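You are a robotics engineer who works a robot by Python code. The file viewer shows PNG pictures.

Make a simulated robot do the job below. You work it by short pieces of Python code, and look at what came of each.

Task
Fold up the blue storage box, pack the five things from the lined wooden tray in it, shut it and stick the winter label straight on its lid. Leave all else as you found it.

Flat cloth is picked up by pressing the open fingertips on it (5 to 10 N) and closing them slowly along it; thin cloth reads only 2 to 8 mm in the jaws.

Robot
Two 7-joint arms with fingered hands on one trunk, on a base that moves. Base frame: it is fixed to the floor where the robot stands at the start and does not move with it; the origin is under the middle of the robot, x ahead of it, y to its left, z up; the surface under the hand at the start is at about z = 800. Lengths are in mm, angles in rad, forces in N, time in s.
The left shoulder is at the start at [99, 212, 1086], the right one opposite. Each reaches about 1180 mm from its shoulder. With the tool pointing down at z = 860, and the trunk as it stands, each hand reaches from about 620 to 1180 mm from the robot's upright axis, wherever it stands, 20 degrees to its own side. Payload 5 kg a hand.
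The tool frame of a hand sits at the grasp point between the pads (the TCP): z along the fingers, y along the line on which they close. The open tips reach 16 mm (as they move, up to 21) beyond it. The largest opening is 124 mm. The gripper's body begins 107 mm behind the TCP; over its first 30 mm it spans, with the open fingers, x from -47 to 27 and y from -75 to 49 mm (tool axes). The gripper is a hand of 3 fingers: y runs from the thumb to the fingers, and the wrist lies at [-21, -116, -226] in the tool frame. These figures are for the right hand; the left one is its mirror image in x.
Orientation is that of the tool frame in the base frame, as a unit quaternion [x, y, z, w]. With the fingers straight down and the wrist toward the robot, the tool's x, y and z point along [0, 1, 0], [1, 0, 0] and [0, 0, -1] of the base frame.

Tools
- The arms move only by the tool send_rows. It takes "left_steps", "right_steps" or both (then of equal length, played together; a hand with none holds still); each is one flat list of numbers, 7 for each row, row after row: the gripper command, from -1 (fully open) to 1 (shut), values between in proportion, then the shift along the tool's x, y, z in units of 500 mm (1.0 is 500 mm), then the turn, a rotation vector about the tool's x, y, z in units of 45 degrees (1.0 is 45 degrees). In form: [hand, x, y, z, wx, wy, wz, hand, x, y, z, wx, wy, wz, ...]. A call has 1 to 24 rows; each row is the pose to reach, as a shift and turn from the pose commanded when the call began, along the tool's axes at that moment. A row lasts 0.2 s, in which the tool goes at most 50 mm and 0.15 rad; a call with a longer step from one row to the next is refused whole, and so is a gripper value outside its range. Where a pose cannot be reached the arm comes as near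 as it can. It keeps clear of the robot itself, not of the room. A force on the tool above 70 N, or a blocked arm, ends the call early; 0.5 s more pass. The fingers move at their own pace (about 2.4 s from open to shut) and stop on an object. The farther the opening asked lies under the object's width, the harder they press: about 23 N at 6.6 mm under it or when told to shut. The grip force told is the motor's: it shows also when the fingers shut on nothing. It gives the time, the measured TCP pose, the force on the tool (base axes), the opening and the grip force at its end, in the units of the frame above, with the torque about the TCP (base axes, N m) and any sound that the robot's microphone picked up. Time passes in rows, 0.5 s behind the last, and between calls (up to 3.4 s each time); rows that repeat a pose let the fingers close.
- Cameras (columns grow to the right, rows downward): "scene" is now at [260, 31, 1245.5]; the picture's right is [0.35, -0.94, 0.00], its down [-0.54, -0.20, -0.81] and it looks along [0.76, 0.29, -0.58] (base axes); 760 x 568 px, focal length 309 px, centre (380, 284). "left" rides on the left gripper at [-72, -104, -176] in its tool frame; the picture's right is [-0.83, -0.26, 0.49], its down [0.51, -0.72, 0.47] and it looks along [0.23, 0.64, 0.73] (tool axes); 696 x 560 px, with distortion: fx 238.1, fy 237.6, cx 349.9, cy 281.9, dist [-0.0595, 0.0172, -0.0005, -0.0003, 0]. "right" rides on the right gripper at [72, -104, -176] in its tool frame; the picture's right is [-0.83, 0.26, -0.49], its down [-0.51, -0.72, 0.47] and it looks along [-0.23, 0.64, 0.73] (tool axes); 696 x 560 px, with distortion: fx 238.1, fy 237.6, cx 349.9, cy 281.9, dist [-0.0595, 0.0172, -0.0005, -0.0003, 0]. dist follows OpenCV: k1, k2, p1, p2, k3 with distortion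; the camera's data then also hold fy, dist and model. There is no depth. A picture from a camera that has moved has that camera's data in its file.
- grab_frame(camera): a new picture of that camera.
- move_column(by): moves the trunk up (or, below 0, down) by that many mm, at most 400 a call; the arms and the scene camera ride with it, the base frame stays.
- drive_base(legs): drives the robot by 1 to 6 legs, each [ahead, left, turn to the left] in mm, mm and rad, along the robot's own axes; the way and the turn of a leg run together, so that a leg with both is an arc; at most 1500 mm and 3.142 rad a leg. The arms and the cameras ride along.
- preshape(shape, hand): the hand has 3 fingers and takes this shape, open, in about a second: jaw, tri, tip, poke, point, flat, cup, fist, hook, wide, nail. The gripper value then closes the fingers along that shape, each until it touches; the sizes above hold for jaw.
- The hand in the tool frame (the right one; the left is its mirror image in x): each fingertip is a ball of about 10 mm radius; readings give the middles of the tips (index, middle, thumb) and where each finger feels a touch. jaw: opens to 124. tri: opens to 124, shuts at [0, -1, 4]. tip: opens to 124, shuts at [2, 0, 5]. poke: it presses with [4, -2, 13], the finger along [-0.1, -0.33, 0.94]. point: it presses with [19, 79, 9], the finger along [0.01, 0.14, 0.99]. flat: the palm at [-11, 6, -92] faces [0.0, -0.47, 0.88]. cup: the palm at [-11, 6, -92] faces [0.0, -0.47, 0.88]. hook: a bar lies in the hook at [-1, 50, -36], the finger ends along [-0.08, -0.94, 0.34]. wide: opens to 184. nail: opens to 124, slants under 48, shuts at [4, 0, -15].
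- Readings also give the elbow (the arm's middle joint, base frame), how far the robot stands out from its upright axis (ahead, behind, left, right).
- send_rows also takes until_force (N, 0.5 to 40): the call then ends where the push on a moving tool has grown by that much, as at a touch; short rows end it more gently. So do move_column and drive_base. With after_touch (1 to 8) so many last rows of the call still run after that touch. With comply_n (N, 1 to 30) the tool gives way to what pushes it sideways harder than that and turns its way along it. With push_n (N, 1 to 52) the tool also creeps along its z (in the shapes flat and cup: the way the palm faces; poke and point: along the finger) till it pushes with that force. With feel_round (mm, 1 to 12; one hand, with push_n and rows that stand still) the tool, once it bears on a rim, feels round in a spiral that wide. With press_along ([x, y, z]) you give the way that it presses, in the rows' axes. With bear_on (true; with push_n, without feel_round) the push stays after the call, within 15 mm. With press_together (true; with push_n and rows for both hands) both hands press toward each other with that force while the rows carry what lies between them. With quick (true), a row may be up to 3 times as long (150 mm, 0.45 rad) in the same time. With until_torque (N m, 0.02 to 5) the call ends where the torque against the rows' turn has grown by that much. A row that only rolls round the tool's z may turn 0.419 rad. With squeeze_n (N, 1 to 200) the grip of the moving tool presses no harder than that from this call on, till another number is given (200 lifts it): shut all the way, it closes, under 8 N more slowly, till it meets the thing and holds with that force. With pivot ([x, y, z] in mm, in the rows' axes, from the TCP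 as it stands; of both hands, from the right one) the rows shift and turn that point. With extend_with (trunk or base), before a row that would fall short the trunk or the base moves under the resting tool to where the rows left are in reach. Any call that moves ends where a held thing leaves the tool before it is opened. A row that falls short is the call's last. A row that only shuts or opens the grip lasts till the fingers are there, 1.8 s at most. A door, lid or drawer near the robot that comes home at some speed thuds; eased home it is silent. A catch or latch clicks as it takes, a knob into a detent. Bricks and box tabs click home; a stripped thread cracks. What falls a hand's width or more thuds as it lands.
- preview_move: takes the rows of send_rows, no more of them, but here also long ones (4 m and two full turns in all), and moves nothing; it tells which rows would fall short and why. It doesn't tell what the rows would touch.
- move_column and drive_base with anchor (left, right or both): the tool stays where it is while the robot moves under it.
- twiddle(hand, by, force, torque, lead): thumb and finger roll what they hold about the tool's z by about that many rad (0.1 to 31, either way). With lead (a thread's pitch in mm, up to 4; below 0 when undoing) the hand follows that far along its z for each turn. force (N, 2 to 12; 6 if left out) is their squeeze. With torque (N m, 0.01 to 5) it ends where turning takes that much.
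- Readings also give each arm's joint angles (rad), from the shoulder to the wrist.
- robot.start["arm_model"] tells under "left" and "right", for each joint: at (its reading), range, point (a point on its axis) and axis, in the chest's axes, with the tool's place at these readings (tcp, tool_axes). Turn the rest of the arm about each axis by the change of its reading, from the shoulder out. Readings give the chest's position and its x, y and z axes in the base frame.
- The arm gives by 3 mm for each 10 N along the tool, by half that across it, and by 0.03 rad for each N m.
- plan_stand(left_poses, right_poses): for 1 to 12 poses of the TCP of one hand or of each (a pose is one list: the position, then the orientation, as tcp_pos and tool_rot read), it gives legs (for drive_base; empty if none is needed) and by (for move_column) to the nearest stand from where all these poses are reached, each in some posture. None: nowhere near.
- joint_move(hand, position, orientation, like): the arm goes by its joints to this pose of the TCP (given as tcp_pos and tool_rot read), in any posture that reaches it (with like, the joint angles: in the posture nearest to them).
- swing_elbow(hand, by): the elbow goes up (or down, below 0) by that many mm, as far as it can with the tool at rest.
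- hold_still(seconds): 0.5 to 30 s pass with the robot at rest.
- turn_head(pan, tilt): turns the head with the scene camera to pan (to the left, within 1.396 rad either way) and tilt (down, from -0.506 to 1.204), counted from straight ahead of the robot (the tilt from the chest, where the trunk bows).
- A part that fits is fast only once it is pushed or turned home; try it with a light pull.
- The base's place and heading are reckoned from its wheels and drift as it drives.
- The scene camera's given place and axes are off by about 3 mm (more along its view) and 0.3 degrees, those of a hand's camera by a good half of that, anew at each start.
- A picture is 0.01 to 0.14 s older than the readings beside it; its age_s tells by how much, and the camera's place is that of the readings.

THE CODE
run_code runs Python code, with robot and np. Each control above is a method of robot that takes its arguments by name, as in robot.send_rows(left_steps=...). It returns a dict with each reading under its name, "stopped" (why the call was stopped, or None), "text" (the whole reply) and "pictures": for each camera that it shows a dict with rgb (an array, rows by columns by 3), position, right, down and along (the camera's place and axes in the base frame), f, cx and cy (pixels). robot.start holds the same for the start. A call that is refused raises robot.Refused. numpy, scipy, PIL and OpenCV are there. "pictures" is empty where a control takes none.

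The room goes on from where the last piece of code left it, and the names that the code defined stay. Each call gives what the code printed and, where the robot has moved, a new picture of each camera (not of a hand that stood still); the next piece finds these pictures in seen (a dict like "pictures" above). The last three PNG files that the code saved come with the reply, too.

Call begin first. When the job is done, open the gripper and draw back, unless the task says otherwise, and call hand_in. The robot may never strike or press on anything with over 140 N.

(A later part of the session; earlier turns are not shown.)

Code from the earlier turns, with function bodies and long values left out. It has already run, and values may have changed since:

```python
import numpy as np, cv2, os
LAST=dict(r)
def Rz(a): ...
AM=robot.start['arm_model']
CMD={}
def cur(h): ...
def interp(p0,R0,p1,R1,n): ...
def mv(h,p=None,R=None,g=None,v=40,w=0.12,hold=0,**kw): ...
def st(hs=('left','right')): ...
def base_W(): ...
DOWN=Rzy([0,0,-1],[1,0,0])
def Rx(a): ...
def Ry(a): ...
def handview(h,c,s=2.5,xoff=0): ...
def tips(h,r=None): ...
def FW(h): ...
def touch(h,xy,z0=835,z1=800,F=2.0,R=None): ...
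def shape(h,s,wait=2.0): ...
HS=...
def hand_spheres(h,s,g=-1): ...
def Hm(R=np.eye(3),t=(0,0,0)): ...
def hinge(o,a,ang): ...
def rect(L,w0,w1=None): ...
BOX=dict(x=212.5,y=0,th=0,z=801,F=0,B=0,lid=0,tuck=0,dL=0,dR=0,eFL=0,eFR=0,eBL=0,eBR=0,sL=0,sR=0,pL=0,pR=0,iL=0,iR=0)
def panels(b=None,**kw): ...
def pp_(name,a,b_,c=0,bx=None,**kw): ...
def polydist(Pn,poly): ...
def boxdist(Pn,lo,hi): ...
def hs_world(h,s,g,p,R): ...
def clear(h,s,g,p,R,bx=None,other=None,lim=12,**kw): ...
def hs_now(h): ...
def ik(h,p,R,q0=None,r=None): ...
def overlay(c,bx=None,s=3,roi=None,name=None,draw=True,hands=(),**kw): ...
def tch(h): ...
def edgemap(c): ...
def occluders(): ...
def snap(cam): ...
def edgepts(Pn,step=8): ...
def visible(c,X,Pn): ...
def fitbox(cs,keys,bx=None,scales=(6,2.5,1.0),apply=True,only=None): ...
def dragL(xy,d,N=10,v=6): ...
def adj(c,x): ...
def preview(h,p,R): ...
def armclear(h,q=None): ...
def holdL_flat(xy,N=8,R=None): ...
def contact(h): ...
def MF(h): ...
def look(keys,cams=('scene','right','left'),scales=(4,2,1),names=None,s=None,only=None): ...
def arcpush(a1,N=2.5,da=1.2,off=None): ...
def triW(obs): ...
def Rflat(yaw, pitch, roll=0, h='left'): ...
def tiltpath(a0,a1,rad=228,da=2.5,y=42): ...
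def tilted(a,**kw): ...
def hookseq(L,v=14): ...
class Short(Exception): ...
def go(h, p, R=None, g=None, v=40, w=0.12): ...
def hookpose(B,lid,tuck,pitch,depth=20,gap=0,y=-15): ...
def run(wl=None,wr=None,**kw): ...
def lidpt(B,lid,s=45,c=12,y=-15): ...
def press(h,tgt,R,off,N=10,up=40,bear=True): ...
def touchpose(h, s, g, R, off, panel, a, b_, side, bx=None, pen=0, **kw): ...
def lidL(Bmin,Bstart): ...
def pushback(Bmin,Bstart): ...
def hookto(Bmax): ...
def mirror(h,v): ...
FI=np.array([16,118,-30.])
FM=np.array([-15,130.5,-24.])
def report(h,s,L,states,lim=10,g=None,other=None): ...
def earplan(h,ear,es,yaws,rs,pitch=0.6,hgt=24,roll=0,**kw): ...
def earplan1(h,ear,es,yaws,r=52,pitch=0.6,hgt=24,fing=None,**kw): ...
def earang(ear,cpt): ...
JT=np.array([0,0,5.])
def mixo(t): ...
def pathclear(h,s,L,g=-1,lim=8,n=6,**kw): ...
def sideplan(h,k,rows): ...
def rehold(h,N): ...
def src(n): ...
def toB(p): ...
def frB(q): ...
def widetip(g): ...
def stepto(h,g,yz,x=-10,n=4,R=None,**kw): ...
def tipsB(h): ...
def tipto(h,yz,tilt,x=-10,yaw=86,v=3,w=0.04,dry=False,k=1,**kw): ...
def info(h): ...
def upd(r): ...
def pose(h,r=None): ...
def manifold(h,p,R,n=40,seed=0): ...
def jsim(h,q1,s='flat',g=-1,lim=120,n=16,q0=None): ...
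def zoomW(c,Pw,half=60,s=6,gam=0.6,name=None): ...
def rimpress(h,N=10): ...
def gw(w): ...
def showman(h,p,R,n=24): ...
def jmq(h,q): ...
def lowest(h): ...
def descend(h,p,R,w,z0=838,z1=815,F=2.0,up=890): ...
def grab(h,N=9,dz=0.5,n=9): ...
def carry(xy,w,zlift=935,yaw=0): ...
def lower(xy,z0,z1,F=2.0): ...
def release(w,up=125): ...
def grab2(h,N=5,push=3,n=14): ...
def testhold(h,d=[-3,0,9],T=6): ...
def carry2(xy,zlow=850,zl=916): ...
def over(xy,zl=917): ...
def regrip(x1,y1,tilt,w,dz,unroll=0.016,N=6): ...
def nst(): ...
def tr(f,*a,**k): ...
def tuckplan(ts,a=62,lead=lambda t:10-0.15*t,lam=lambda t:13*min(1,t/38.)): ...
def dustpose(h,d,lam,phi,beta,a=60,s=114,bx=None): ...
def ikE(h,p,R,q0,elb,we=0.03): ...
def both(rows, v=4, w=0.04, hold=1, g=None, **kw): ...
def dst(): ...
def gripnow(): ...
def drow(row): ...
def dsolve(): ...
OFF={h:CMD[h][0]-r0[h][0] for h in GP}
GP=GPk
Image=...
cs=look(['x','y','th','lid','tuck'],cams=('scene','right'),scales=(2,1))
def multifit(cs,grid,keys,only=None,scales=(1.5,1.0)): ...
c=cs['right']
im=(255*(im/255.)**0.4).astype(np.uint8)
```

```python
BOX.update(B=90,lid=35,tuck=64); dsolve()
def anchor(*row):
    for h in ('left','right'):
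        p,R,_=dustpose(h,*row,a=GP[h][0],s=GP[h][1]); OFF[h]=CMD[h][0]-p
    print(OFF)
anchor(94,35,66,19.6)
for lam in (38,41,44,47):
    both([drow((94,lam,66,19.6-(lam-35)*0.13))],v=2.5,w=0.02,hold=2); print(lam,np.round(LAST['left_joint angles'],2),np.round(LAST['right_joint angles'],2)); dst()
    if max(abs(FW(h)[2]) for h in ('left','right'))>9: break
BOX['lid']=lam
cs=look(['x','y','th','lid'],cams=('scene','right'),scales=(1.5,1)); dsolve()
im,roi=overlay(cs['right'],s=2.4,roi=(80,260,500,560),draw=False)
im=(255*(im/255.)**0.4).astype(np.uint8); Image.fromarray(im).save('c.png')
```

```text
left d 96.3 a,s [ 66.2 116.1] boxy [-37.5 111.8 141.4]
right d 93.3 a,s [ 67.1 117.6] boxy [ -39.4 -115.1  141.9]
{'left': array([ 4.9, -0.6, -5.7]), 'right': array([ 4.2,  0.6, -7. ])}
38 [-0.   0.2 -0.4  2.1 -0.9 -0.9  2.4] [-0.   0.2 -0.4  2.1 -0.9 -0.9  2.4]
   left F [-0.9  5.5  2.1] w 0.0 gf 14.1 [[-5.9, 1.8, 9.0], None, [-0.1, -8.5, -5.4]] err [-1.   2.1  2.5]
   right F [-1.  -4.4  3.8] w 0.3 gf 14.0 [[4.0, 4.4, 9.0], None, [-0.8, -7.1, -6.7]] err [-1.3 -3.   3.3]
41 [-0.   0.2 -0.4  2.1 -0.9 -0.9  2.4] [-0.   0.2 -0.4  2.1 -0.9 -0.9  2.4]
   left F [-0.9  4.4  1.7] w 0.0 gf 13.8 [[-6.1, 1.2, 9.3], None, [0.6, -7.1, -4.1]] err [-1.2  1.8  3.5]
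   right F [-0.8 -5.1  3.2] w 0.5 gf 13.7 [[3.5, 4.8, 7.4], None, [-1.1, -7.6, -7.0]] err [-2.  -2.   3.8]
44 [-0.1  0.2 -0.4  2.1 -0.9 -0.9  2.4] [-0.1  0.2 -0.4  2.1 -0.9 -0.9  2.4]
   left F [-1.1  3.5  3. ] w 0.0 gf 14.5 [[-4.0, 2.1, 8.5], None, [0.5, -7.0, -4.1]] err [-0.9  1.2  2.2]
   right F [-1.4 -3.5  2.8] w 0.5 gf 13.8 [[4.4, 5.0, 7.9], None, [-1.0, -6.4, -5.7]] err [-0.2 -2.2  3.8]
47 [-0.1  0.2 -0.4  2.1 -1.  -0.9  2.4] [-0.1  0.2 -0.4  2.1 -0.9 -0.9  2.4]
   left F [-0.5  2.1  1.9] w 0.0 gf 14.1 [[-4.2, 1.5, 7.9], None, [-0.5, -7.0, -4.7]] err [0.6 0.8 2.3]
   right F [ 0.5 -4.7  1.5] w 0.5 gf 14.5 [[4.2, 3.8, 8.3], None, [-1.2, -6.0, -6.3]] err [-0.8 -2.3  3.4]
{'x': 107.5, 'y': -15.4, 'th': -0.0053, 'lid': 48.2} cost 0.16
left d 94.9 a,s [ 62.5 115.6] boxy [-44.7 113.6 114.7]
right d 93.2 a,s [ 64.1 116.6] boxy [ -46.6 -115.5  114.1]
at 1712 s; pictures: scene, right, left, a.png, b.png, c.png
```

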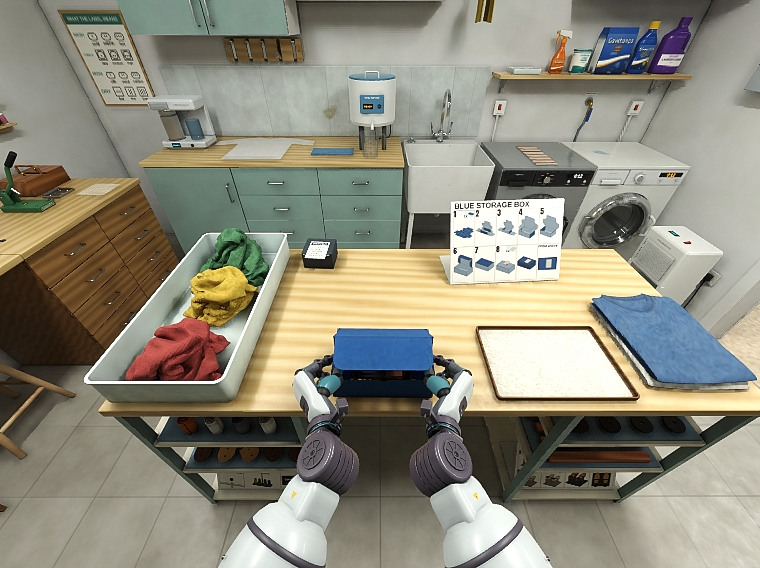

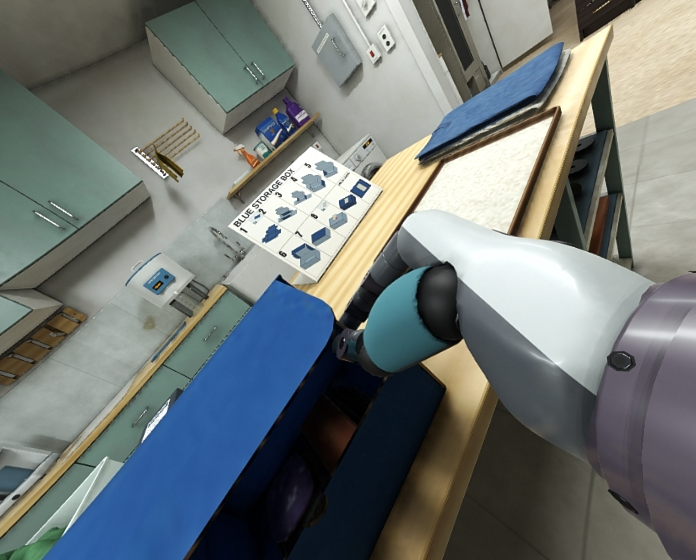

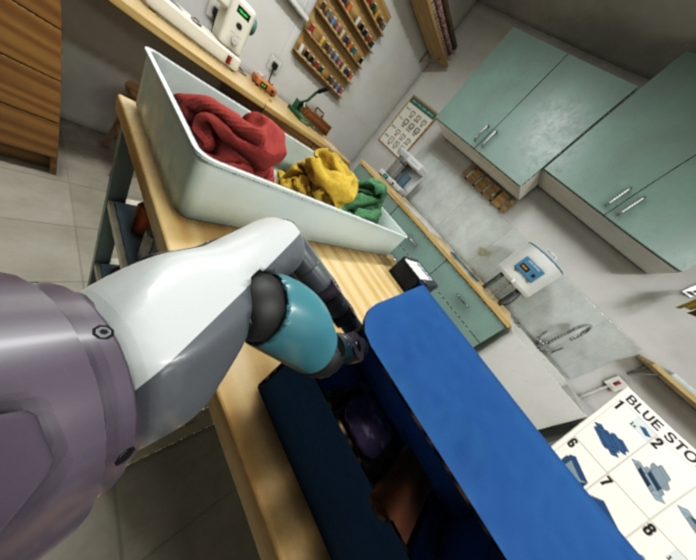

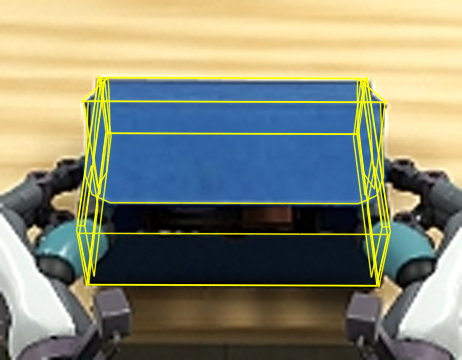

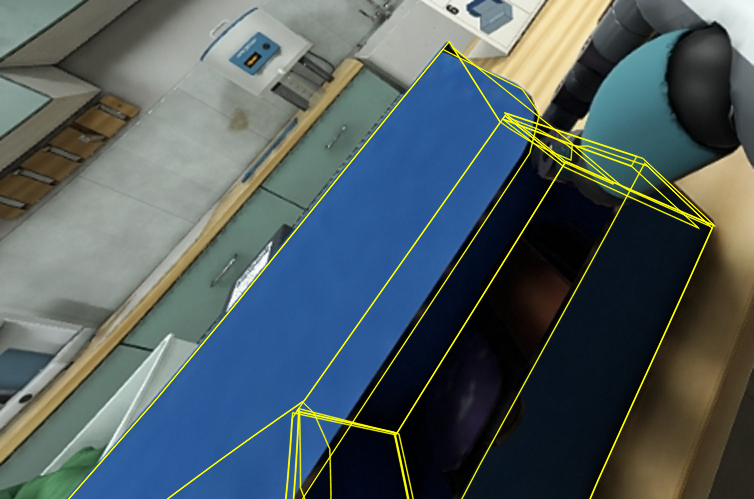

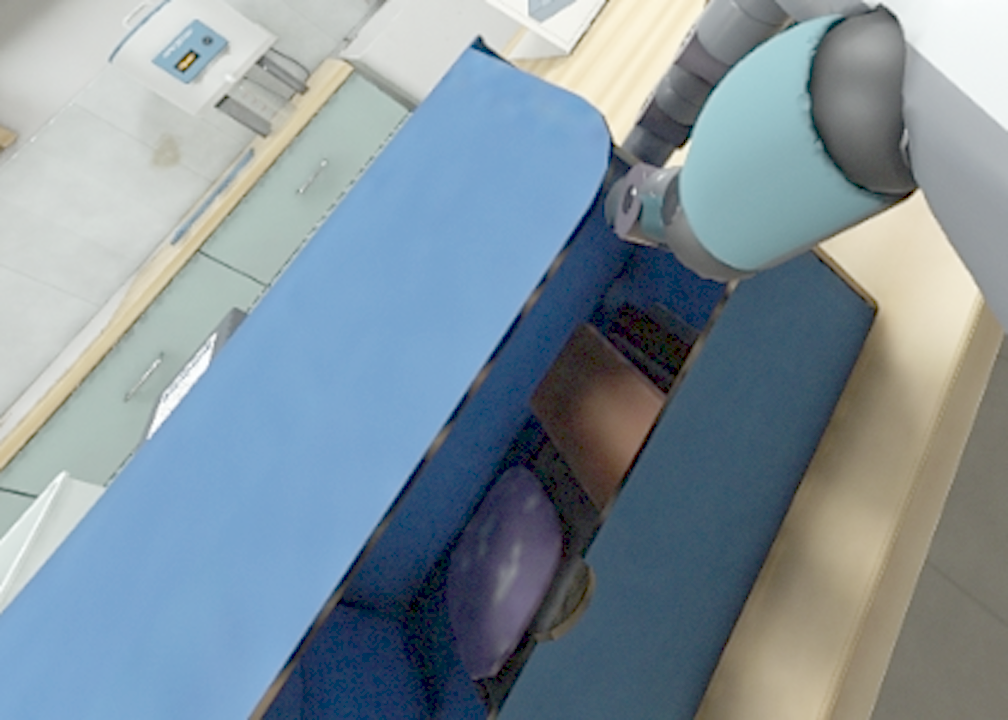

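```python
print(FI,FM,JT)
print(np.round(AM['right']['range'],2))
p,R=CMD['right']
for w in (0,10,16,22):
    print(w,gw(w),clear('right','tip',gw(w) if w else 1,*cur('right'),lim=15))
for d in (10,20,35,50,80):
    print(d,clear('right','tip',gw(14),p-R[:,2]*d,R,lim=15))
```

```text
[ 16. 118. -30.] [-15.  130.5 -24. ] [0. 0. 5.]
[[-1.1  3. ]
 [-0.4  2.6]
 [-2.6  2.6]
 [ 0.   2.5]
 [-2.9  2.9]
 [-2.   2. ]
 [-3.   3. ]]
0 1.0 {'tuck': (12.8, 'th1'), 'dR': (-4.0, 'idx3')}
10 0.8387096774193549 {'tuck': (12.6, 'th1'), 'dR': (0.5, 'idx3')}
16 0.7419354838709677 {'tuck': (12.5, 'th1'), 'dR': (3.2, 'idx3')}
22 0.6451612903225806 {'tuck': (12.5, 'th1'), 'dR': (5.8, 'idx3')}
10 {'dR': (2.5, 'th3')}
20 {'dR': (0.2, 'th3')}
35 {'dR': (8.5, 'th3')}
50 {}
80 {}
at 1712 s; pictures: none, as the robot has not moved
```

```python
print(pp_('lid',70,50),pp_('lid',70,-50))
for s_ in (60,85):
  for yaw in (0.0,0.3,0.6):
    for pit in (55,65):
        R=Rflat(yaw,np.radians(pit)); L=[];S=[]
        for lam in (48,72):
            p=touchpose('right','flat',-1,R,FM,'lid',s_,30,-1,lid=lam,tuck=100); L.append((p,R)); S.append(dict(lid=lam,tuck=100))
        print(s_,yaw,pit); report('right','flat',L,S,lim=12)
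```

```text
[138.6  34.4 931.7] [138.1 -65.6 931.7]
60 0.0 55
{'lid': 48, 'tuck': 100} [ 22.3  29.3 945. ] ik 0.0 m 0.09 6 {} {'lid': (0.3, 'idx3'), 'tuck': (4.8, 'th2')}
{'lid': 72, 'tuck': 100} [  4.9  29.4 924.9] ik 0.0 m 0.12 6 {} {'lid': (0.3, 'mid3'), 'hand': (32.0, 'th3', 'idx3')}
60 0.0 65
{'lid': 48, 'tuck': 100} [ 25.4  29.3 967. ] ik 0.0 m 0.05 6 {} {'lid': (0.3, 'mid3')}
{'lid': 72, 'tuck': 100} [  8.6  29.4 947.6] ik 0.0 m 0.05 6 {} {'lid': (0.3, 'mid3')}
60 0.3 55
{'lid': 48, 'tuck': 100} [ 29.5 -10.5 951.3] ik 0.0 m 0.23 6 {} {'lid': (0.3, 'th3'), 'tuck': (2.9, 'th3')}
{'lid': 72, 'tuck': 100} [  6.3 -10.3 924.8] ik 0.0 m 0.26 6 {} {'lid': (0.3, 'mid3'), 'hand': (35.0, 'th3', 'th3')}
60 0.3 65
{'lid': 48, 'tuck': 100} [ 29.7  -9.3 970.3] ik 0.0 m 0.05 6 {} {'lid': (0.3, 'idx3')}
{'lid': 72, 'tuck': 100} [  9.9  -9.2 947.6] ik 0.0 m 0.07 6 {} {'lid': (0.3, 'mid3')}
60 0.6 55
{'lid': 48, 'tuck': 100} [ 47.7 -48.  957. ] ik 0.0 m 0.33 6 {} {'lid': (0.3, 'th3'), 'tuck': (2.7, 'th3')}
{'lid': 72, 'tuck': 100} [ 19.5 -47.9 925. ] ik 0.0 m 0.37 6 {} {'lid': (0.3, 'idx3')}
60 0.6 65
{'lid': 48, 'tuck': 100} [ 45.5 -45.9 973.8] ik 0.0 m 0.11 6 {} {'lid': (0.3, 'idx3'), 'tuck': (6.4, 'th3')}
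{'lid': 72, 'tuck': 100} [ 22.6 -45.7 947.6] ik 0.0 m 0.13 6 {} {'lid': (0.3, 'mid3')}
85 0.0 55
{'lid': 48, 'tuck': 100} [  3.7  29.4 961.7] ik 0.0 m 0.05 6 {} {'lid': (0.3, 'idx3'), 'tuck': (4.0, 'th3')}
{'lid': 72, 'tuck': 100} [-18.9  29.6 932.6] ik 0.0 m 0.08 6 {} {'lid': (0.3, 'mid3'), 'hand': (33.5, 'th3', 'th2')}
85 0.0 65
{'lid': 48, 'tuck': 100} [  6.8  29.4 983.7] ik 0.0 m 0.05 6 {} {'lid': (0.3, 'mid3')}
{'lid': 72, 'tuck': 100} [-15.1  29.6 955.3] ik 0.0 m 0.05 6 {} {'lid': (0.3, 'mid3')}
85 0.3 55
{'lid': 48, 'tuck': 100} [  9.8 -10.4 966.8] ik 0.0 m 0.18 6 {} {'lid': (0.1, 'th3'), 'tuck': (0.1, 'th3')}
{'lid': 72, 'tuck': 100} [-17.4 -10.2 932.6] ik 0.0 m 0.23 6 {} {'lid': (0.3, 'mid3'), 'hand': (32.3, 'th3', 'th2')}
85 0.3 65
{'lid': 48, 'tuck': 100} [ 11.1  -9.2 987. ] ik 0.0 m 0.05 6 {} {'lid': (0.3, 'idx3'), 'tuck': (7.4, 'th3')}
{'lid': 72, 'tuck': 100} [-13.8  -9.1 955.3] ik 0.0 m 0.05 6 {} {'lid': (0.3, 'mid3')}
85 0.6 55
{'lid': 48, 'tuck': 100} [ 25.3 -47.9 969.4] ik 0.0 m 0.3 6 {} {'lid': (0.3, 'idx3'), 'tuck': (3.7, 'th3')}
{'lid': 72, 'tuck': 100} [ -4.2 -47.8 932.7] ik 0.0 m 0.35 6 {} {'lid': (0.3, 'idx3')}
85 0.6 65
{'lid': 48, 'tuck': 100} [ 26.9 -45.8 990.5] ik 0.0 m 0.07 6 {} {'lid': (0.3, 'idx3'), 'tuck': (8.6, 'th3')}
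{'lid': 72, 'tuck': 100} [ -1.2 -45.6 955.3] ik 0.0 m 0.12 6 {} {'lid': (0.3, 'mid3')}
at 1712 s; pictures: none, as the robot has not moved
```

```python
print({k:np.round(np.array(v),0).tolist() for k,v in HS.items()})
def bylink(h,s,g,p,R,names=('lid','tuck'),**kw):
    C,r,N=hs_world(h,s,g,p,R); Pn=panels(**kw); d=np.min([polydist((C-Pn[k][0][:3,3])@Pn[k][0][:3,:3],Pn[k][1])-r-1.2 for k in names],0)
    return {str(n):round(float(d[N==n].min())) for n in np.unique(N) if d[N==n].min()<25}
for s_ in (60,):
  for yaw in (0.3,0.5):
    for pit in (55,60):
      for roll in (0,0.2,0.35):
        R=Rflat(yaw,np.radians(pit),roll); L=[];S=[]
        p=touchpose('right','flat',-1,R,FM,'lid',s_,10,-1,lid=48,tuck=64)
        q,e,el,wr=ik('right',p,R); rg=np.array(AM['right']['range']); m=np.minimum(q-rg[:,0],rg[:,1]-q)
        print(yaw,pit,roll,p,round(m.min(),2),m.argmin()+1,bylink('right','flat',-1,p,R,lid=48,tuck=64))
```

```text
{'poke': [[[7.0, 16.0, -42.0], [5.0, 6.0, -11.0], [4.0, 0.0, 4.0]], [[-14.0, 42.0, -36.0], [-14.0, 5.0, -36.0], [-14.0, -4.0, -58.0]], [[8.0, -56.0, -62.0], [8.0, -27.0, -32.0], [9.0, -4.0, -50.0]]], 'fist': [[[10, 42, -38], [10, 5, -36], [10, -4, -58]], [[-14, 42, -36], [-14, 5, -36], [-14, -4, -58]], [[15, -45, -62], [15, -22, -26], [15, 5, -24]]], 'point': [[[17.0, 64.0, -48.0], [19.0, 74.0, -17.0], [19.0, 77.0, 1.0]], [[-14.0, 32.0, -35.0], [-14.0, -3.0, -47.0], [-13.0, -9.0, -70.0]], [[28.0, -23.0, -61.0], [26.0, 7.0, -33.0], [23.0, 37.0, -31.0]]], 'hook': [[[12, 76, -54], [12, 61, -24], [12, 42, -20]], [[-14, 83, -51], [-14, 68, -19], [-14, 47, -12]], [[45, 0, -92], [58, 35, -70], [62, 59, -52]]], 'jaw-1': [[[10.0, 55.0, -43.0], [10.0, 66.0, -12.0], [9.0, 71.0, 4.0]], [[-15.0, 80.0, -50.0], [-15.0, 81.0, -15.0], [-16.0, 72.0, 5.0]], [[5.0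, -54.0, -62.0], [2.0, -68.0, -21.0], [0.0, -72.0, 2.0]]], 'jaw.3': [[[9.0, 47.0, -41.0], [8.0, 40.0, -9.0], [8.0, 32.0, 5.0]], [[-15.0, 64.0, -40.0], [-15.0, 50.0, -8.0], [-15.0, 31.0, 5.0]], [[4.0, -54.0, -61.0], [1.0, -43.0, -19.0], [0.0, -33.0, 4.0]]], 'jaw1': [[[9, 28, -41], [9, 16, -10], [8, 10, 5]], [[-15, 48, -36], [-15, 30, -7], [-16, 10, 5]], [[4, -42, -58], [2, -22, -19], [0, -11, 4]]], 'wide': [[[9, 83, -66], [9, 99, -37], [9, 101, -18]], [[-16, 97, -72], [-16, 108, -38], [-16, 101, -18]], [[4, -51, -64], [2, -82, -32], [0, -103, -20]]], 'flat': [[[14.0, 82.0, -61.0], [15.0, 105.0, -40.0], [16.0, 118.0, -29.0]], [[-14.0, 87.0, -60.0], [-15.0, 115.0, -36.0], [-15.0, 130.0, -24.0]], [[42.0, 5.0, -97.0], [48.0, 48.0, -72.0], [52.0, 70.0, -58.0]]], 'nail': [[[6, 68, -47], [4, 52, -19], [3, 32, -14]], [[-14, 42, -36], [-14, 5, -36], [-14, -4, -58]], [[4, -56, -64], [3, -58, -21], [3, -33, -17]]]}
0.3 55 0 [ 29.4 -30.5 951.3] 0.24 6 {'idx1': 15, 'idx2': 7, 'idx3': 3, 'mid1': 22, 'mid2': 14, 'mid3': 10, 'th2': 3, 'th3': 0}
0.3 55 0.2 [ 21.6 -10.1 947.8] 0.25 6 {'idx1': 12, 'idx2': 4, 'idx3': 0, 'mid1': 14, 'mid2': 5, 'mid3': 1, 'th2': 6, 'th3': 4}
0.3 55 0.35 [ 21.8   5.  950.7] 0.26 6 {'idx1': 15, 'idx2': 7, 'idx3': 4, 'mid1': 13, 'mid2': 4, 'mid3': 0, 'th2': 14, 'th3': 13}
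0.3 60 0 [ 28.1 -30.  959.8] 0.14 6 {'idx1': 16, 'idx2': 5, 'idx3': 0, 'mid1': 23, 'mid2': 11, 'mid3': 6, 'th2': 7, 'th3': 2}
0.3 60 0.2 [ 22.5  -9.6 958.2] 0.15 6 {'idx1': 16, 'idx2': 5, 'idx3': 0, 'mid1': 17, 'mid2': 6, 'mid3': 0, 'th2': 13, 'th3': 9}
0.3 60 0.35 [ 23.6   5.6 961.3] 0.15 6 {'idx1': 20, 'idx2': 10, 'idx3': 5, 'mid1': 17, 'mid2': 6, 'mid3': 0, 'th2': 22, 'th3': 19}
0.5 55 0 [ 40.6 -56.  955.4] 0.32 6 {'idx1': 19, 'idx2': 10, 'idx3': 5, 'mid2': 20, 'mid3': 15, 'th2': 7, 'th3': 0}
0.5 55 0.2 [ 27.5 -36.4 950.4] 0.32 6 {'idx1': 14, 'idx2': 4, 'idx3': 0, 'mid1': 19, 'mid2': 9, 'mid3': 5, 'th2': 6, 'th3': 1}
0.5 55 0.35 [ 22.3 -21.4 950.7] 0.33 6 {'idx1': 14, 'idx2': 4, 'idx3': 0, 'mid1': 14, 'mid2': 5, 'mid3': 0, 'th2': 10, 'th3': 7}
0.5 60 0 [ 38.1 -55.3 962.7] 0.2 6 {'idx1': 18, 'idx2': 7, 'idx3': 1, 'mid2': 16, 'mid3': 10, 'th2': 8, 'th3': 0}
0.5 60 0.2 [ 28.2 -35.6 960.8] 0.2 6 {'idx1': 17, 'idx2': 6, 'idx3': 0, 'mid1': 22, 'mid2': 10, 'mid3': 4, 'th2': 12, 'th3': 6}
0.5 60 0.35 [ 23.9 -20.5 961.3] 0.2 6 {'idx1': 18, 'idx2': 6, 'idx3': 1, 'mid1': 19, 'mid2': 6, 'mid3': 0, 'th2': 16, 'th3': 12}
at 1712 s; pictures: none, as the robot has not moved
```

```python
p,R=CMD['right']
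mv('right',p+[0,-2,3],R,g=gw(18),hold=5,squeeze_n=14); dst()
mv('right',p-R[:,2]*25+[0,1,2],R,v=5,hold=1); dst()
mv('right',p-R[:,2]*70+[0,0,0],R,v=10,hold=1); dst()
cs=look(['x','y','th','lid','tuck'],cams=('scene','right'),scales=(1.5,1))
im,roi=overlay(cs['right'],s=2.4,roi=(120,230,540,530),draw=False)
im=(255*(im/255.)**0.4).astype(np.uint8); Image.fromarray(im).save('c.png')
```

```text
left F [0.  2.5 2.3] w 0.0 gf 14.4 [[-4.5, 0.6, 7.9], None, [-0.2, -6.5, -2.0]] err [0.1 0.1 0.8]
   right F [ 1.  -0.5  0.8] w 17.2 gf 0.1 [[3.3, 12.7, 10.0], None, None] err [-1.1 -0.3  1.8]
   left F [0.1 0.8 2.3] w 0.0 gf 14.0 [[-3.3, 0.3, 7.1], None, [0.5, -5.5, -1.2]] err [-0.6 -0.3  2. ]
   right F [-0.9  0.4 -0.6] w 16.1 gf 0.0 None err [-1.7  1.1  2.4]
   left F [-0.4 -0.4  1.2] w 0.0 gf 14.2 [[-3.9, 0.6, 8.0], None, [0.6, -5.0, -1.4]] err [-0.6 -0.3  1.8]
   right F [ 0.6 -0.4 -1.2] w 16.1 gf 0.1 None err [0.1 0.5 2.2]
{'x': 102.0, 'y': -21.7, 'th': -0.0326, 'lid': 48.7, 'tuck': 62.6} cost 0.2
at 1717 s; pictures: scene, right, a.png, b.png, c.png
```

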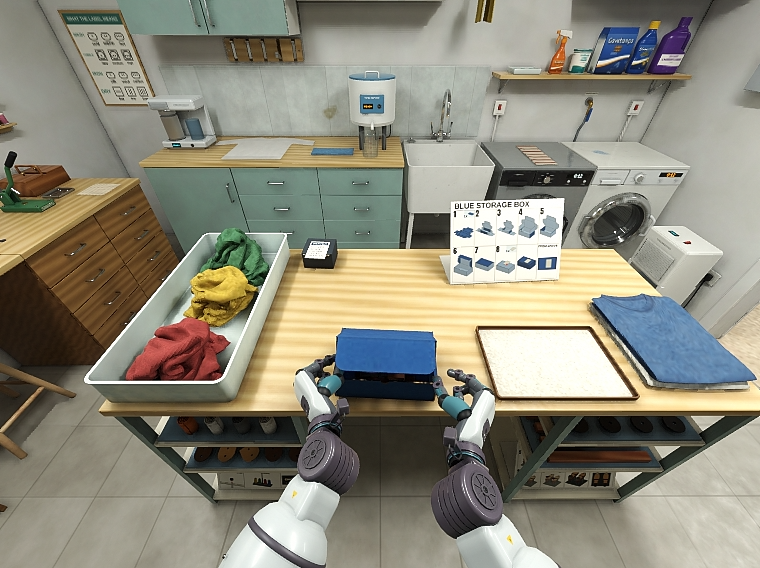

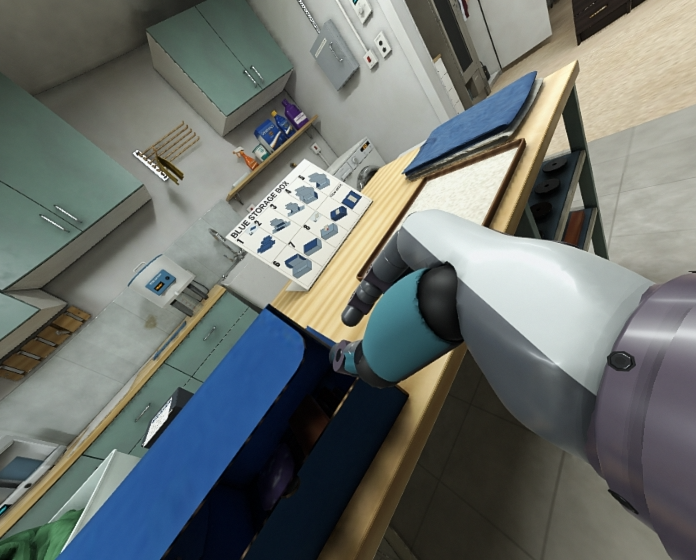

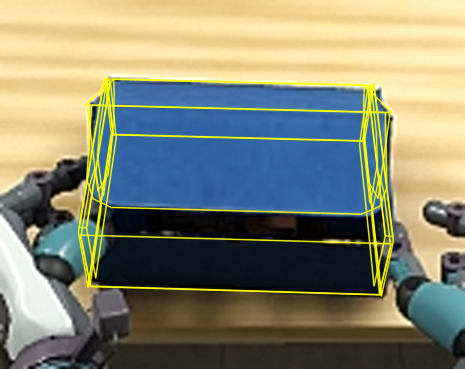

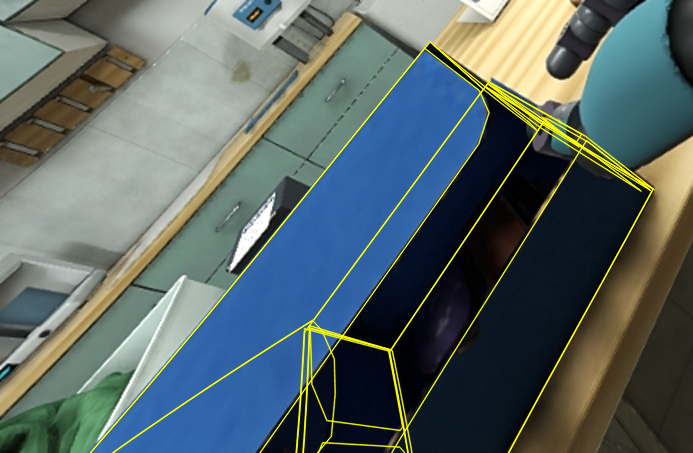

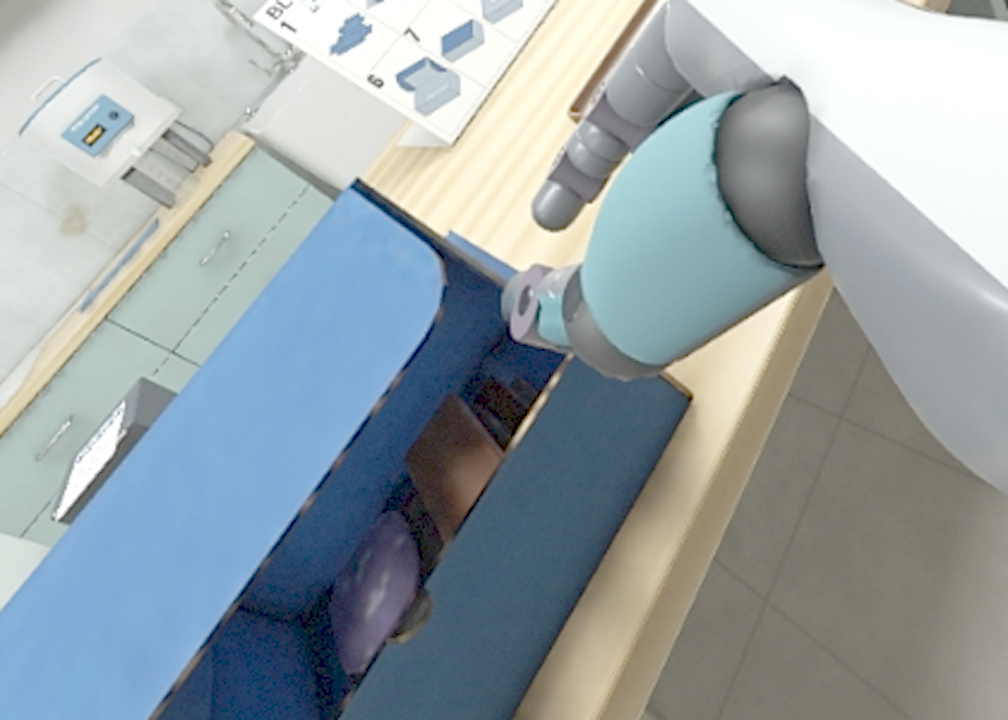

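```python
RL=Rflat(0.5,np.radians(60),0.35)
pL=touchpose('right','flat',-1,RL,FM,'lid',60,15,-1)
p0,R0=CMD['right']
pa=p0+[0,-50,20]; pb=np.array([50,-230,1010.]); pc=pL+[15,0,35]
L=[(p0,R0),(pa,R0)]+interp(pa,R0,pb,RL,8)+[(pc,RL),(pL,RL)]
q=None
for p,R in L:
    q,e,el,wr=ik('right',p,R,q); print(np.round(p),round(e,1),np.round(q,2).tolist(),np.round(el),armclear('right',q),clear('right','tip',gw(18),p,R,other=hs_now('left'),lim=20))
print(pathclear('right','flat',[(pb,RL),(pc,RL)],lim=20))
```

```text
[  -1. -157.  932.] 0.0 [-0.2, 0.3, -0.39, 2.22, -0.91, -0.86, 2.43] [-640. -345.  928.] {} {}
[  -1. -207.  952.] 0.0 [-0.22, 0.4, -0.31, 2.27, -0.79, -0.86, 2.42] [-641. -391.  944.] {} {}
[   6. -210.  960.] 0.0 [-0.14, 0.62, -0.34, 2.32, -0.51, -0.91, 2.26] [-596. -485.  983.] {} {}
[  12. -213.  967.] 0.0 [-0.04, 0.83, -0.39, 2.34, -0.23, -0.92, 2.12] [-544. -561. 1040.] {} {}
[  18. -216.  974.] 0.0 [0.11, 1.0, -0.46, 2.33, 0.06, -0.91, 1.95] [-493. -612. 1100.] {} {}
[  25. -219.  981.] 0.0 [0.3, 1.1, -0.55, 2.3, 0.38, -0.9, 1.7] [-450. -636. 1146.] {} {}
[  31. -221.  988.] 0.0 [0.48, 1.12, -0.63, 2.24, 0.69, -0.97, 1.38] [-413. -640. 1168.] {} {}
[  37. -224.  996.] 0.0 [0.65, 1.09, -0.69, 2.17, 0.93, -1.11, 1.08] [-374. -630. 1171.] {} {}
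[  44. -227. 1003.] 0.0 [0.79, 1.02, -0.74, 2.07, 1.08, -1.29, 0.84] [-331. -613. 1169.] {} {}
[  50. -230. 1010.] 0.0 [0.92, 0.94, -0.81, 1.98, 1.16, -1.47, 0.64] [-286. -589. 1171.] {} {}
[ 33. -23. 996.] 0.0 [0.99, 0.59, -0.97, 1.99, 0.94, -1.61, 0.93] [-190. -458. 1110.] {} {'lid': (-4.8, 'idx2'), 'tuck': (-10.8, 'idx3')}
[ 18. -23. 961.] 0.0 [0.94, 0.6, -1.0, 2.0, 0.9, -1.57, 0.94] [-207. -464. 1095.] {} {'lid': (-12.2, 'mid1'), 'tuck': (-11.2, 'mid2')}
{}
at 1717 s; pictures: none, as the robot has not moved
```

```python
mv('right',pa,R0,v=20); mv('right',pb,RL,v=30,w=0.1,hold=1)
shape('right','flat',1.5)
go('right',pc,RL,v=25); st()
cs=look(['x','y','th','lid','tuck'],cams=('scene','right'),scales=(1.5,1))
print(LAST['right_fingertips'],np.round(LAST['right_joint angles'],2))
```

```text
left: p=[ 61.5 100.8 913.3] err=1.7/0.010 z=[0.88, -0.38, -0.3] y=[0.4, 0.92, 0.0] F=[0.7 0.3 1.7] w=0.0 gf=13.9 tip elb=[-577.2  283.3  902.6]
right: p=[ 34.8 -20.7 995.6] err=2.8/0.005 z=[-0.39, 0.08, -0.92] y=[0.9, 0.24, -0.36] F=[ 0.1 -0.   0.6] w=0.0 gf=0.0 flat elb=[-184.8 -463.8 1122.8]
['left_touch: [[-4.0, 0.6, 8.0], -, [0.6, -4.6, 0.3]]']
{'x': 101.3, 'y': -23.8, 'th': -0.0698, 'lid': 49.2, 'tuck': 65.5} cost 0.26
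[[16.4, 117.8, -29.4], [-14.3, 131.1, -23.2], [50.7, 68.8, -58.0]] [ 1.   0.6 -1.   2.   1.  -1.6  0.9]
at 1727 s; pictures: scene, right, a.png, b.png
```

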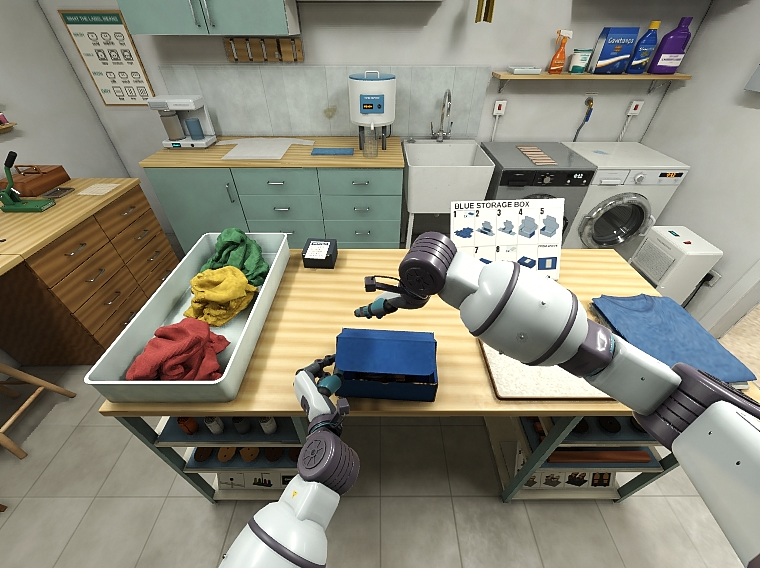

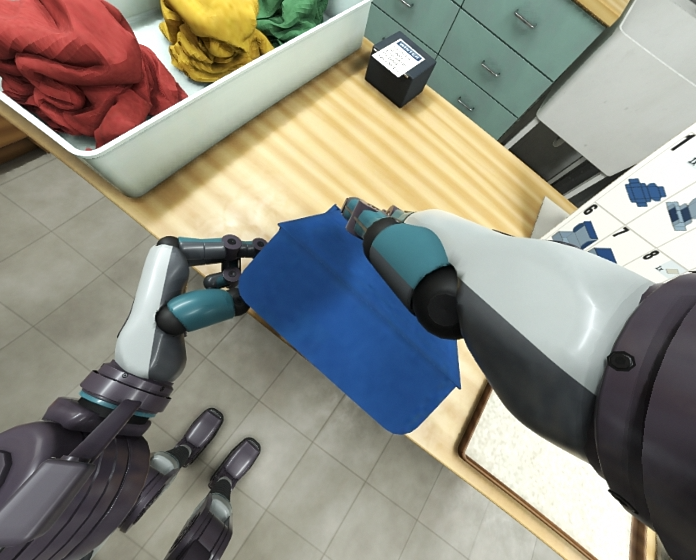

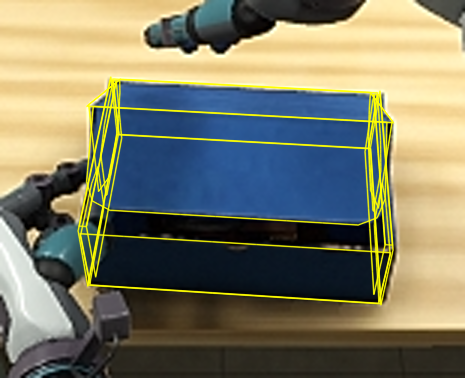

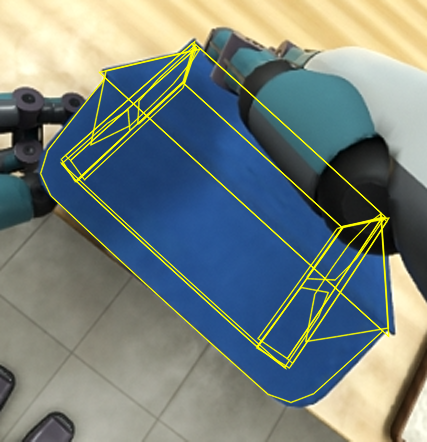

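```python
r=multifit(list(cs.values()),dict(lid=(47,49),tuck=(62,),th=(-0.05,-0.07)),['x','y','th','lid','tuck'])
RL=Rz(BOX['th'])@Rflat(0.55,np.radians(60),0.35)
pL=touchpose('right','flat',-1,RL,FM,'lid',62,12,-1)
nrm=-panels()['lid'][0][:3,2]; print(pL,nrm)
mv('right',pL+nrm*14,RL,v=8,hold=2); dst()
r=mv('right',pL-nrm*4,RL,v=1.5,until_force=1.5); print(r['stopped']); dst(); print(cur('right')[0]-pL,contact('right'))
cs=look(['x','y','th','lid','tuck'],cams=('scene','right'),scales=(1.5,1))
```

```text
{'x': 101.0, 'y': -24.1, 'th': -0.0676, 'lid': 49.0, 'tuck': 65.1} cost 0.27
{'x': 99.3, 'y': -23.1, 'th': -0.0649, 'lid': 48.6, 'tuck': 67.4} cost 0.27
{'x': 101.6, 'y': -24.5, 'th': -0.058, 'lid': 48.6, 'tuck': 62.1} cost 0.28
[ 15.5 -27.6 962. ] [ 0.7 -0.   0.8]
   left F [ 1.6 -0.6  1.2] w 0.0 gf 14.3 [[-3.9, 0.7, 8.1], None, [0.5, -4.8, 0.4]] err [-0.4 -0.2  1.6]
   right F [ 0.6  0.4 -0.5] w 0.0 gf 0.0 None err [2.4 2.4 0.8]
stopped in row 13 (right hand): the force on the tool changed by as much as was asked; the commanded pose now lies on the row's line, as far along as the tool got
   left F [-0.1 -0.8  0.4] w 0.0 gf 14.4 [[-4.6, 1.3, 7.7], None, [0.0, -4.8, 0.5]] err [-0.5 -0.2  1.6]
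   right F [0.2 1.4 0.4] w 0.0 gf 0.1 [None, [-14.2, 128.7, -15.9], None] err [0. 0. 0.]
[-0.1  2.3 -2.5] [[140.8, -11.6, 926.5]]
{'x': 102.2, 'y': -24.2, 'th': -0.0716, 'lid': 49.2, 'tuck': 64.6} cost 0.21
at 1732 s; pictures: scene, right, a.png, b.png
```

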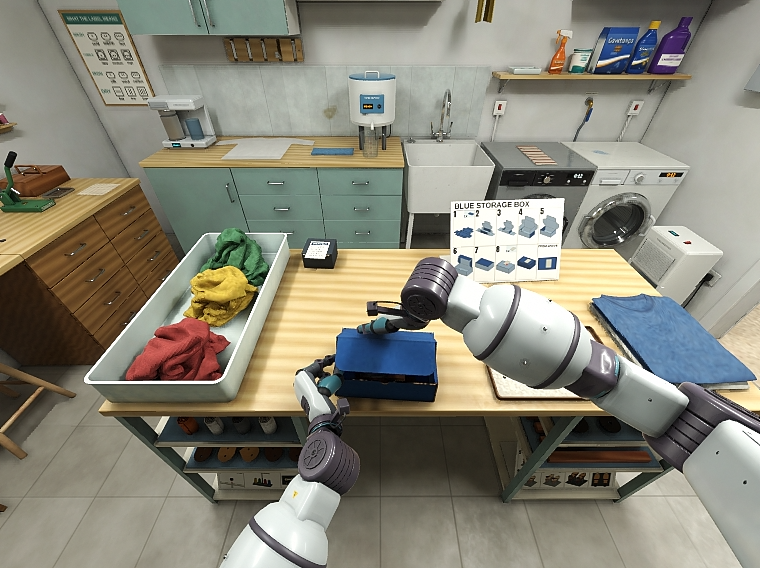

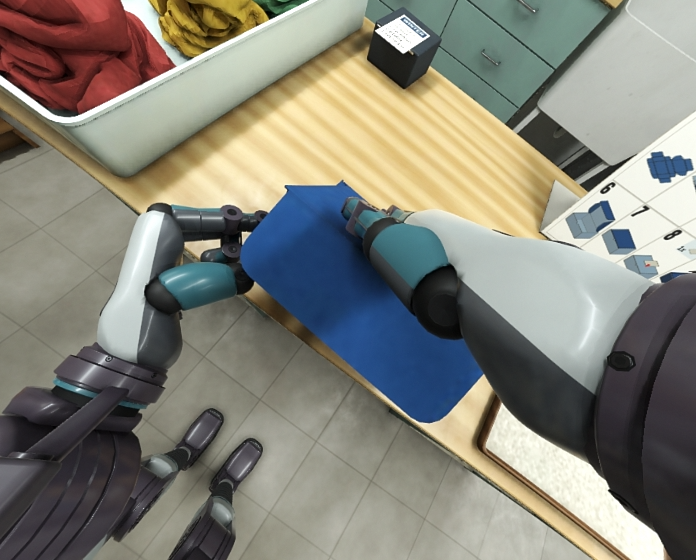

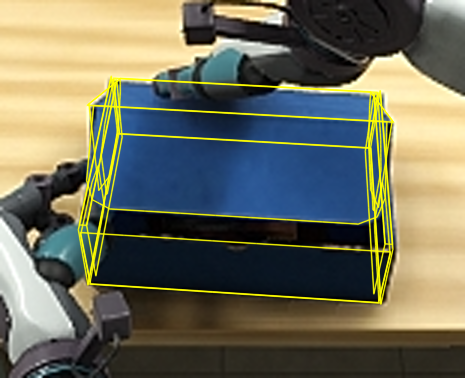

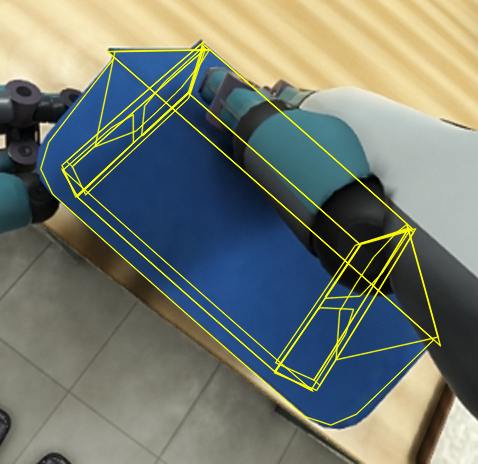

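```python
BOX['dL']=89; BOX['dR']=89
p,R=CMD['left']
for d,dy in ((0,2),(10,1),(25,-1),(45,-1),(70,0)): print(d,clear('left','tip',gw(18),p-R[:,2]*d+[0,dy,3],R,lim=10))
mv('left',p+[0,2,3],R,g=gw(18),hold=5,squeeze_n=14); dst()
mv('left',p-R[:,2]*25+[0,-1,2],R,v=5,hold=1); dst()
mv('left',p-R[:,2]*70+[0,0,0],R,v=10,hold=1); dst()
cs=look(['x','y','th','lid','tuck'],cams=('scene','right'),scales=(1.5,1))
```

```text
0 {'tuck': (8.0, 'th1'), 'dL': (4.6, 'th3')}
10 {'tuck': (9.8, 'th1'), 'dL': (2.4, 'th3')}
25 {'dL': (6.8, 'th3')}
45 {}
70 {}
   left F [-0.4 -0.3  0.4] w 16.9 gf 0.1 None err [0.6 0.1 0.7]
   right F [1.5 1.1 0.8] w 0.0 gf 0.0 [None, [-13.4, 128.3, -15.5], None] err [0.3 0.1 0.1]
   left F [-0.2  0.5  0.7] w 16.9 gf 0.1 None err [ 0.2 -2.2  0.8]
   right F [1.7 0.3 3.1] w 0.0 gf 0.0 [None, [-14.7, 127.0, -14.4], None] err [0.8 0.4 0.7]
   left F [ 0.1  0.4 -0.1] w 16.9 gf 0.0 None err [ 0.5  1.3 -0.7]
   right F [ 0.9 -0.4  0. ] w 0.0 gf 0.1 [None, [-14.4, 127.6, -15.6], None] err [-0.  -0.3  0.5]
{'x': 101.5, 'y': -24.4, 'th': -0.0799, 'lid': 48.6, 'tuck': 59.0} cost 0.2
at 1737 s; pictures: scene, left, a.png, b.png
```

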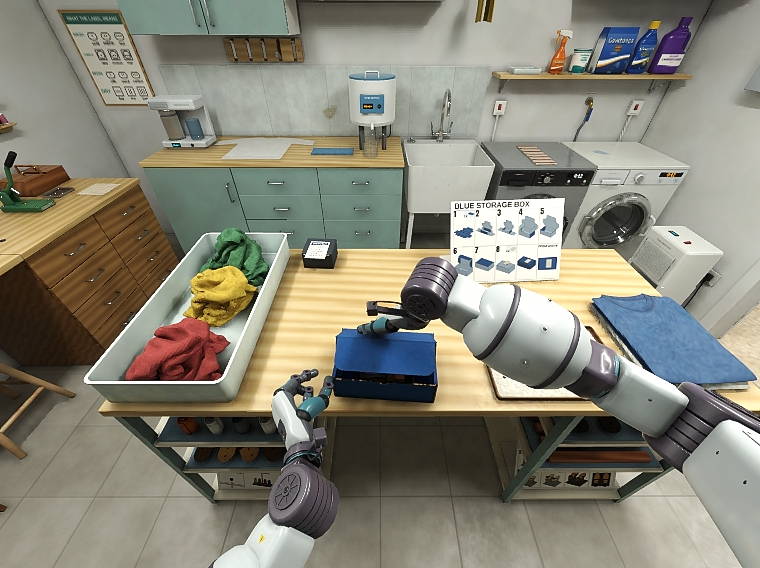

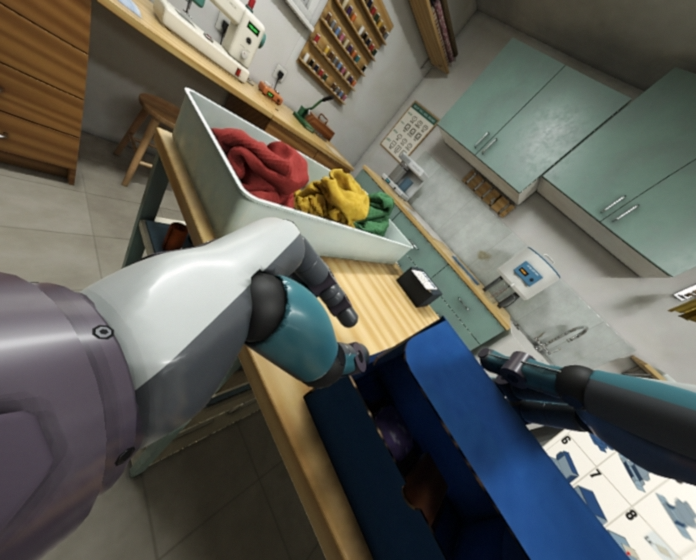

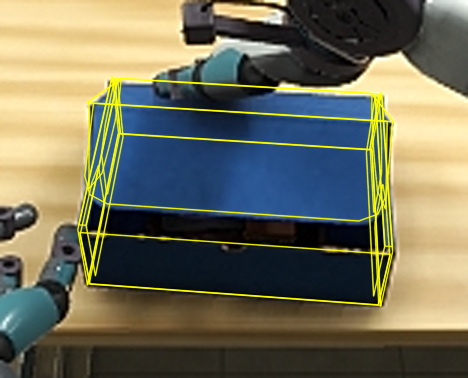

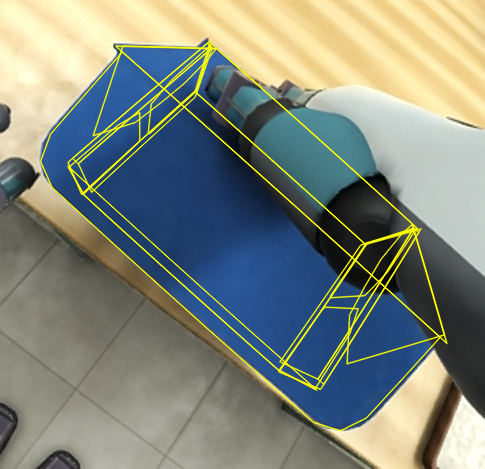

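```python
r=multifit(list(cs.values()),dict(lid=(48,),tuck=(60,63,66),th=(-0.07,)),['x','y','th','lid','tuck'])
PK=np.array([-4,0,4.])
def Rpoke(yaw,pit): return Rz(yaw+BOX['th'])@Ry(-np.radians(90-pit))@DOWN
for yaw,pit in ((-0.2,35),(-0.3,30),(-0.3,40)):
    R=Rpoke(yaw,pit); L=[];S=[]
    for lam,t,a in ((49,62,55),(49,85,55),(49,107,55),(60,107,55),(68,103,42)):
        L.append((touchpose('left','poke',-1,R,PK,'tuck',a,8,-1,lid=lam,tuck=t),R)); S.append(dict(lid=lam,tuck=t))
    print(yaw,pit); report('left','poke',L,S,lim=14)
    print(bylink('left','poke',-1,*L[0],**S[0]),bylink('left','poke',-1,*L[-1],names=('F',),**S[-1]), np.round(ik('left',*L[0])[0],2))
```

```text
{'x': 101.3, 'y': -24.4, 'th': -0.0802, 'lid': 48.5, 'tuck': 59.2} cost 0.2
{'x': 101.2, 'y': -24.2, 'th': -0.085, 'lid': 48.6, 'tuck': 60.0} cost 0.2
{'x': 101.5, 'y': -24.5, 'th': -0.0805, 'lid': 48.5, 'tuck': 59.0} cost 0.2
-0.2 35
{'lid': 49, 'tuck': 62} [  5.5  -4.1 984.5] ik 0.0 m 0.27 4 {} {'tuck': (0.3, 'idx3'), 'hand': (21.0, 'mid1', 'th1')}
{'lid': 49, 'tuck': 85} [ 13.3  -4.7 963.7] ik 0.0 m 0.32 4 {} {'tuck': (0.3, 'idx3'), 'hand': (26.1, 'mid1', 'th1')}
{'lid': 49, 'tuck': 107} [ 27.8  -5.9 948.1] ik 0.0 m 0.38 4 {} {'tuck': (0.3, 'idx3'), 'hand': (27.3, 'mid1', 'th2')}
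{'lid': 60, 'tuck': 107} [ 19.   -5.2 917.3] ik 0.0 m 0.43 4 {} {'tuck': (0.3, 'idx3')}
{'lid': 68, 'tuck': 103} [ 14.8  -4.9 908.3] ik 0.0 m 0.44 4 {} {'F': (9.1, 'idx3'), 'tuck': (0.3, 'idx3')}
{'idx2': 16, 'idx3': 0, 'th2': 19, 'th3': 20} {'idx2': 23, 'idx3': 9} [ 0.2  0.6 -0.9  2.2 -1.  -0.8  1.3]
-0.3 30
{'lid': 49, 'tuck': 62} [  5.8  -3.9 984.2] ik 0.0 m 0.31 4 {} {'tuck': (0.3, 'idx3'), 'hand': (24.3, 'mid1', 'th1')}
{'lid': 49, 'tuck': 85} [ 13.7  -4.5 963.3] ik 0.0 m 0.37 4 {} {'tuck': (0.3, 'idx3'), 'hand': (28.8, 'mid1', 'th1')}
{'lid': 49, 'tuck': 107} [ 28.2  -5.7 947.8] ik 0.0 m 0.42 4 {} {'tuck': (0.3, 'idx3'), 'hand': (29.6, 'mid1', 'th2')}
{'lid': 60, 'tuck': 107} [ 19.4  -4.9 917. ] ik 0.0 m 0.47 4 {} {'tuck': (0.3, 'idx3')}
{'lid': 68, 'tuck': 103} [ 15.2  -4.6 908. ] ik 0.0 m 0.49 4 {} {'F': (9.2, 'idx3'), 'tuck': (0.3, 'idx3')}
{'idx2': 15, 'idx3': 0, 'th2': 16, 'th3': 17} {'idx2': 22, 'idx3': 9} [ 0.2  0.6 -0.8  2.2 -1.2 -0.6  1.5]
-0.3 40
{'lid': 49, 'tuck': 62} [  6.2  -4.  984.8] ik 0.0 m 0.24 4 {} {'tuck': (0.3, 'idx3'), 'hand': (14.7, 'mid1', 'th1')}
{'lid': 49, 'tuck': 85} [ 14.   -4.6 964. ] ik 0.0 m 0.29 4 {} {'tuck': (0.3, 'idx3'), 'hand': (21.0, 'mid1', 'th1')}
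{'lid': 49, 'tuck': 107} [ 28.5  -5.8 948.4] ik 0.0 m 0.34 4 {} {'tuck': (0.3, 'idx3'), 'hand': (22.3, 'mid1', 'th2')}
{'lid': 60, 'tuck': 107} [ 19.8  -5.1 917.6] ik 0.0 m 0.39 4 {} {'lid': (10.8, 'mid1'), 'tuck': (0.3, 'idx3')}
{'lid': 68, 'tuck': 103} [ 15.5  -4.8 908.6] ik 0.0 m 0.4 4 {} {'F': (9.1, 'idx3'), 'lid': (12.1, 'mid2'), 'tuck': (0.3, 'idx3')}
{'idx2': 16, 'idx3': 0, 'th2': 21, 'th3': 22} {'idx2': 23, 'idx3': 9} [ 0.3  0.7 -0.9  2.3 -0.8 -0.8  1.3]
at 1737 s; pictures: none, as the robot has not moved
```

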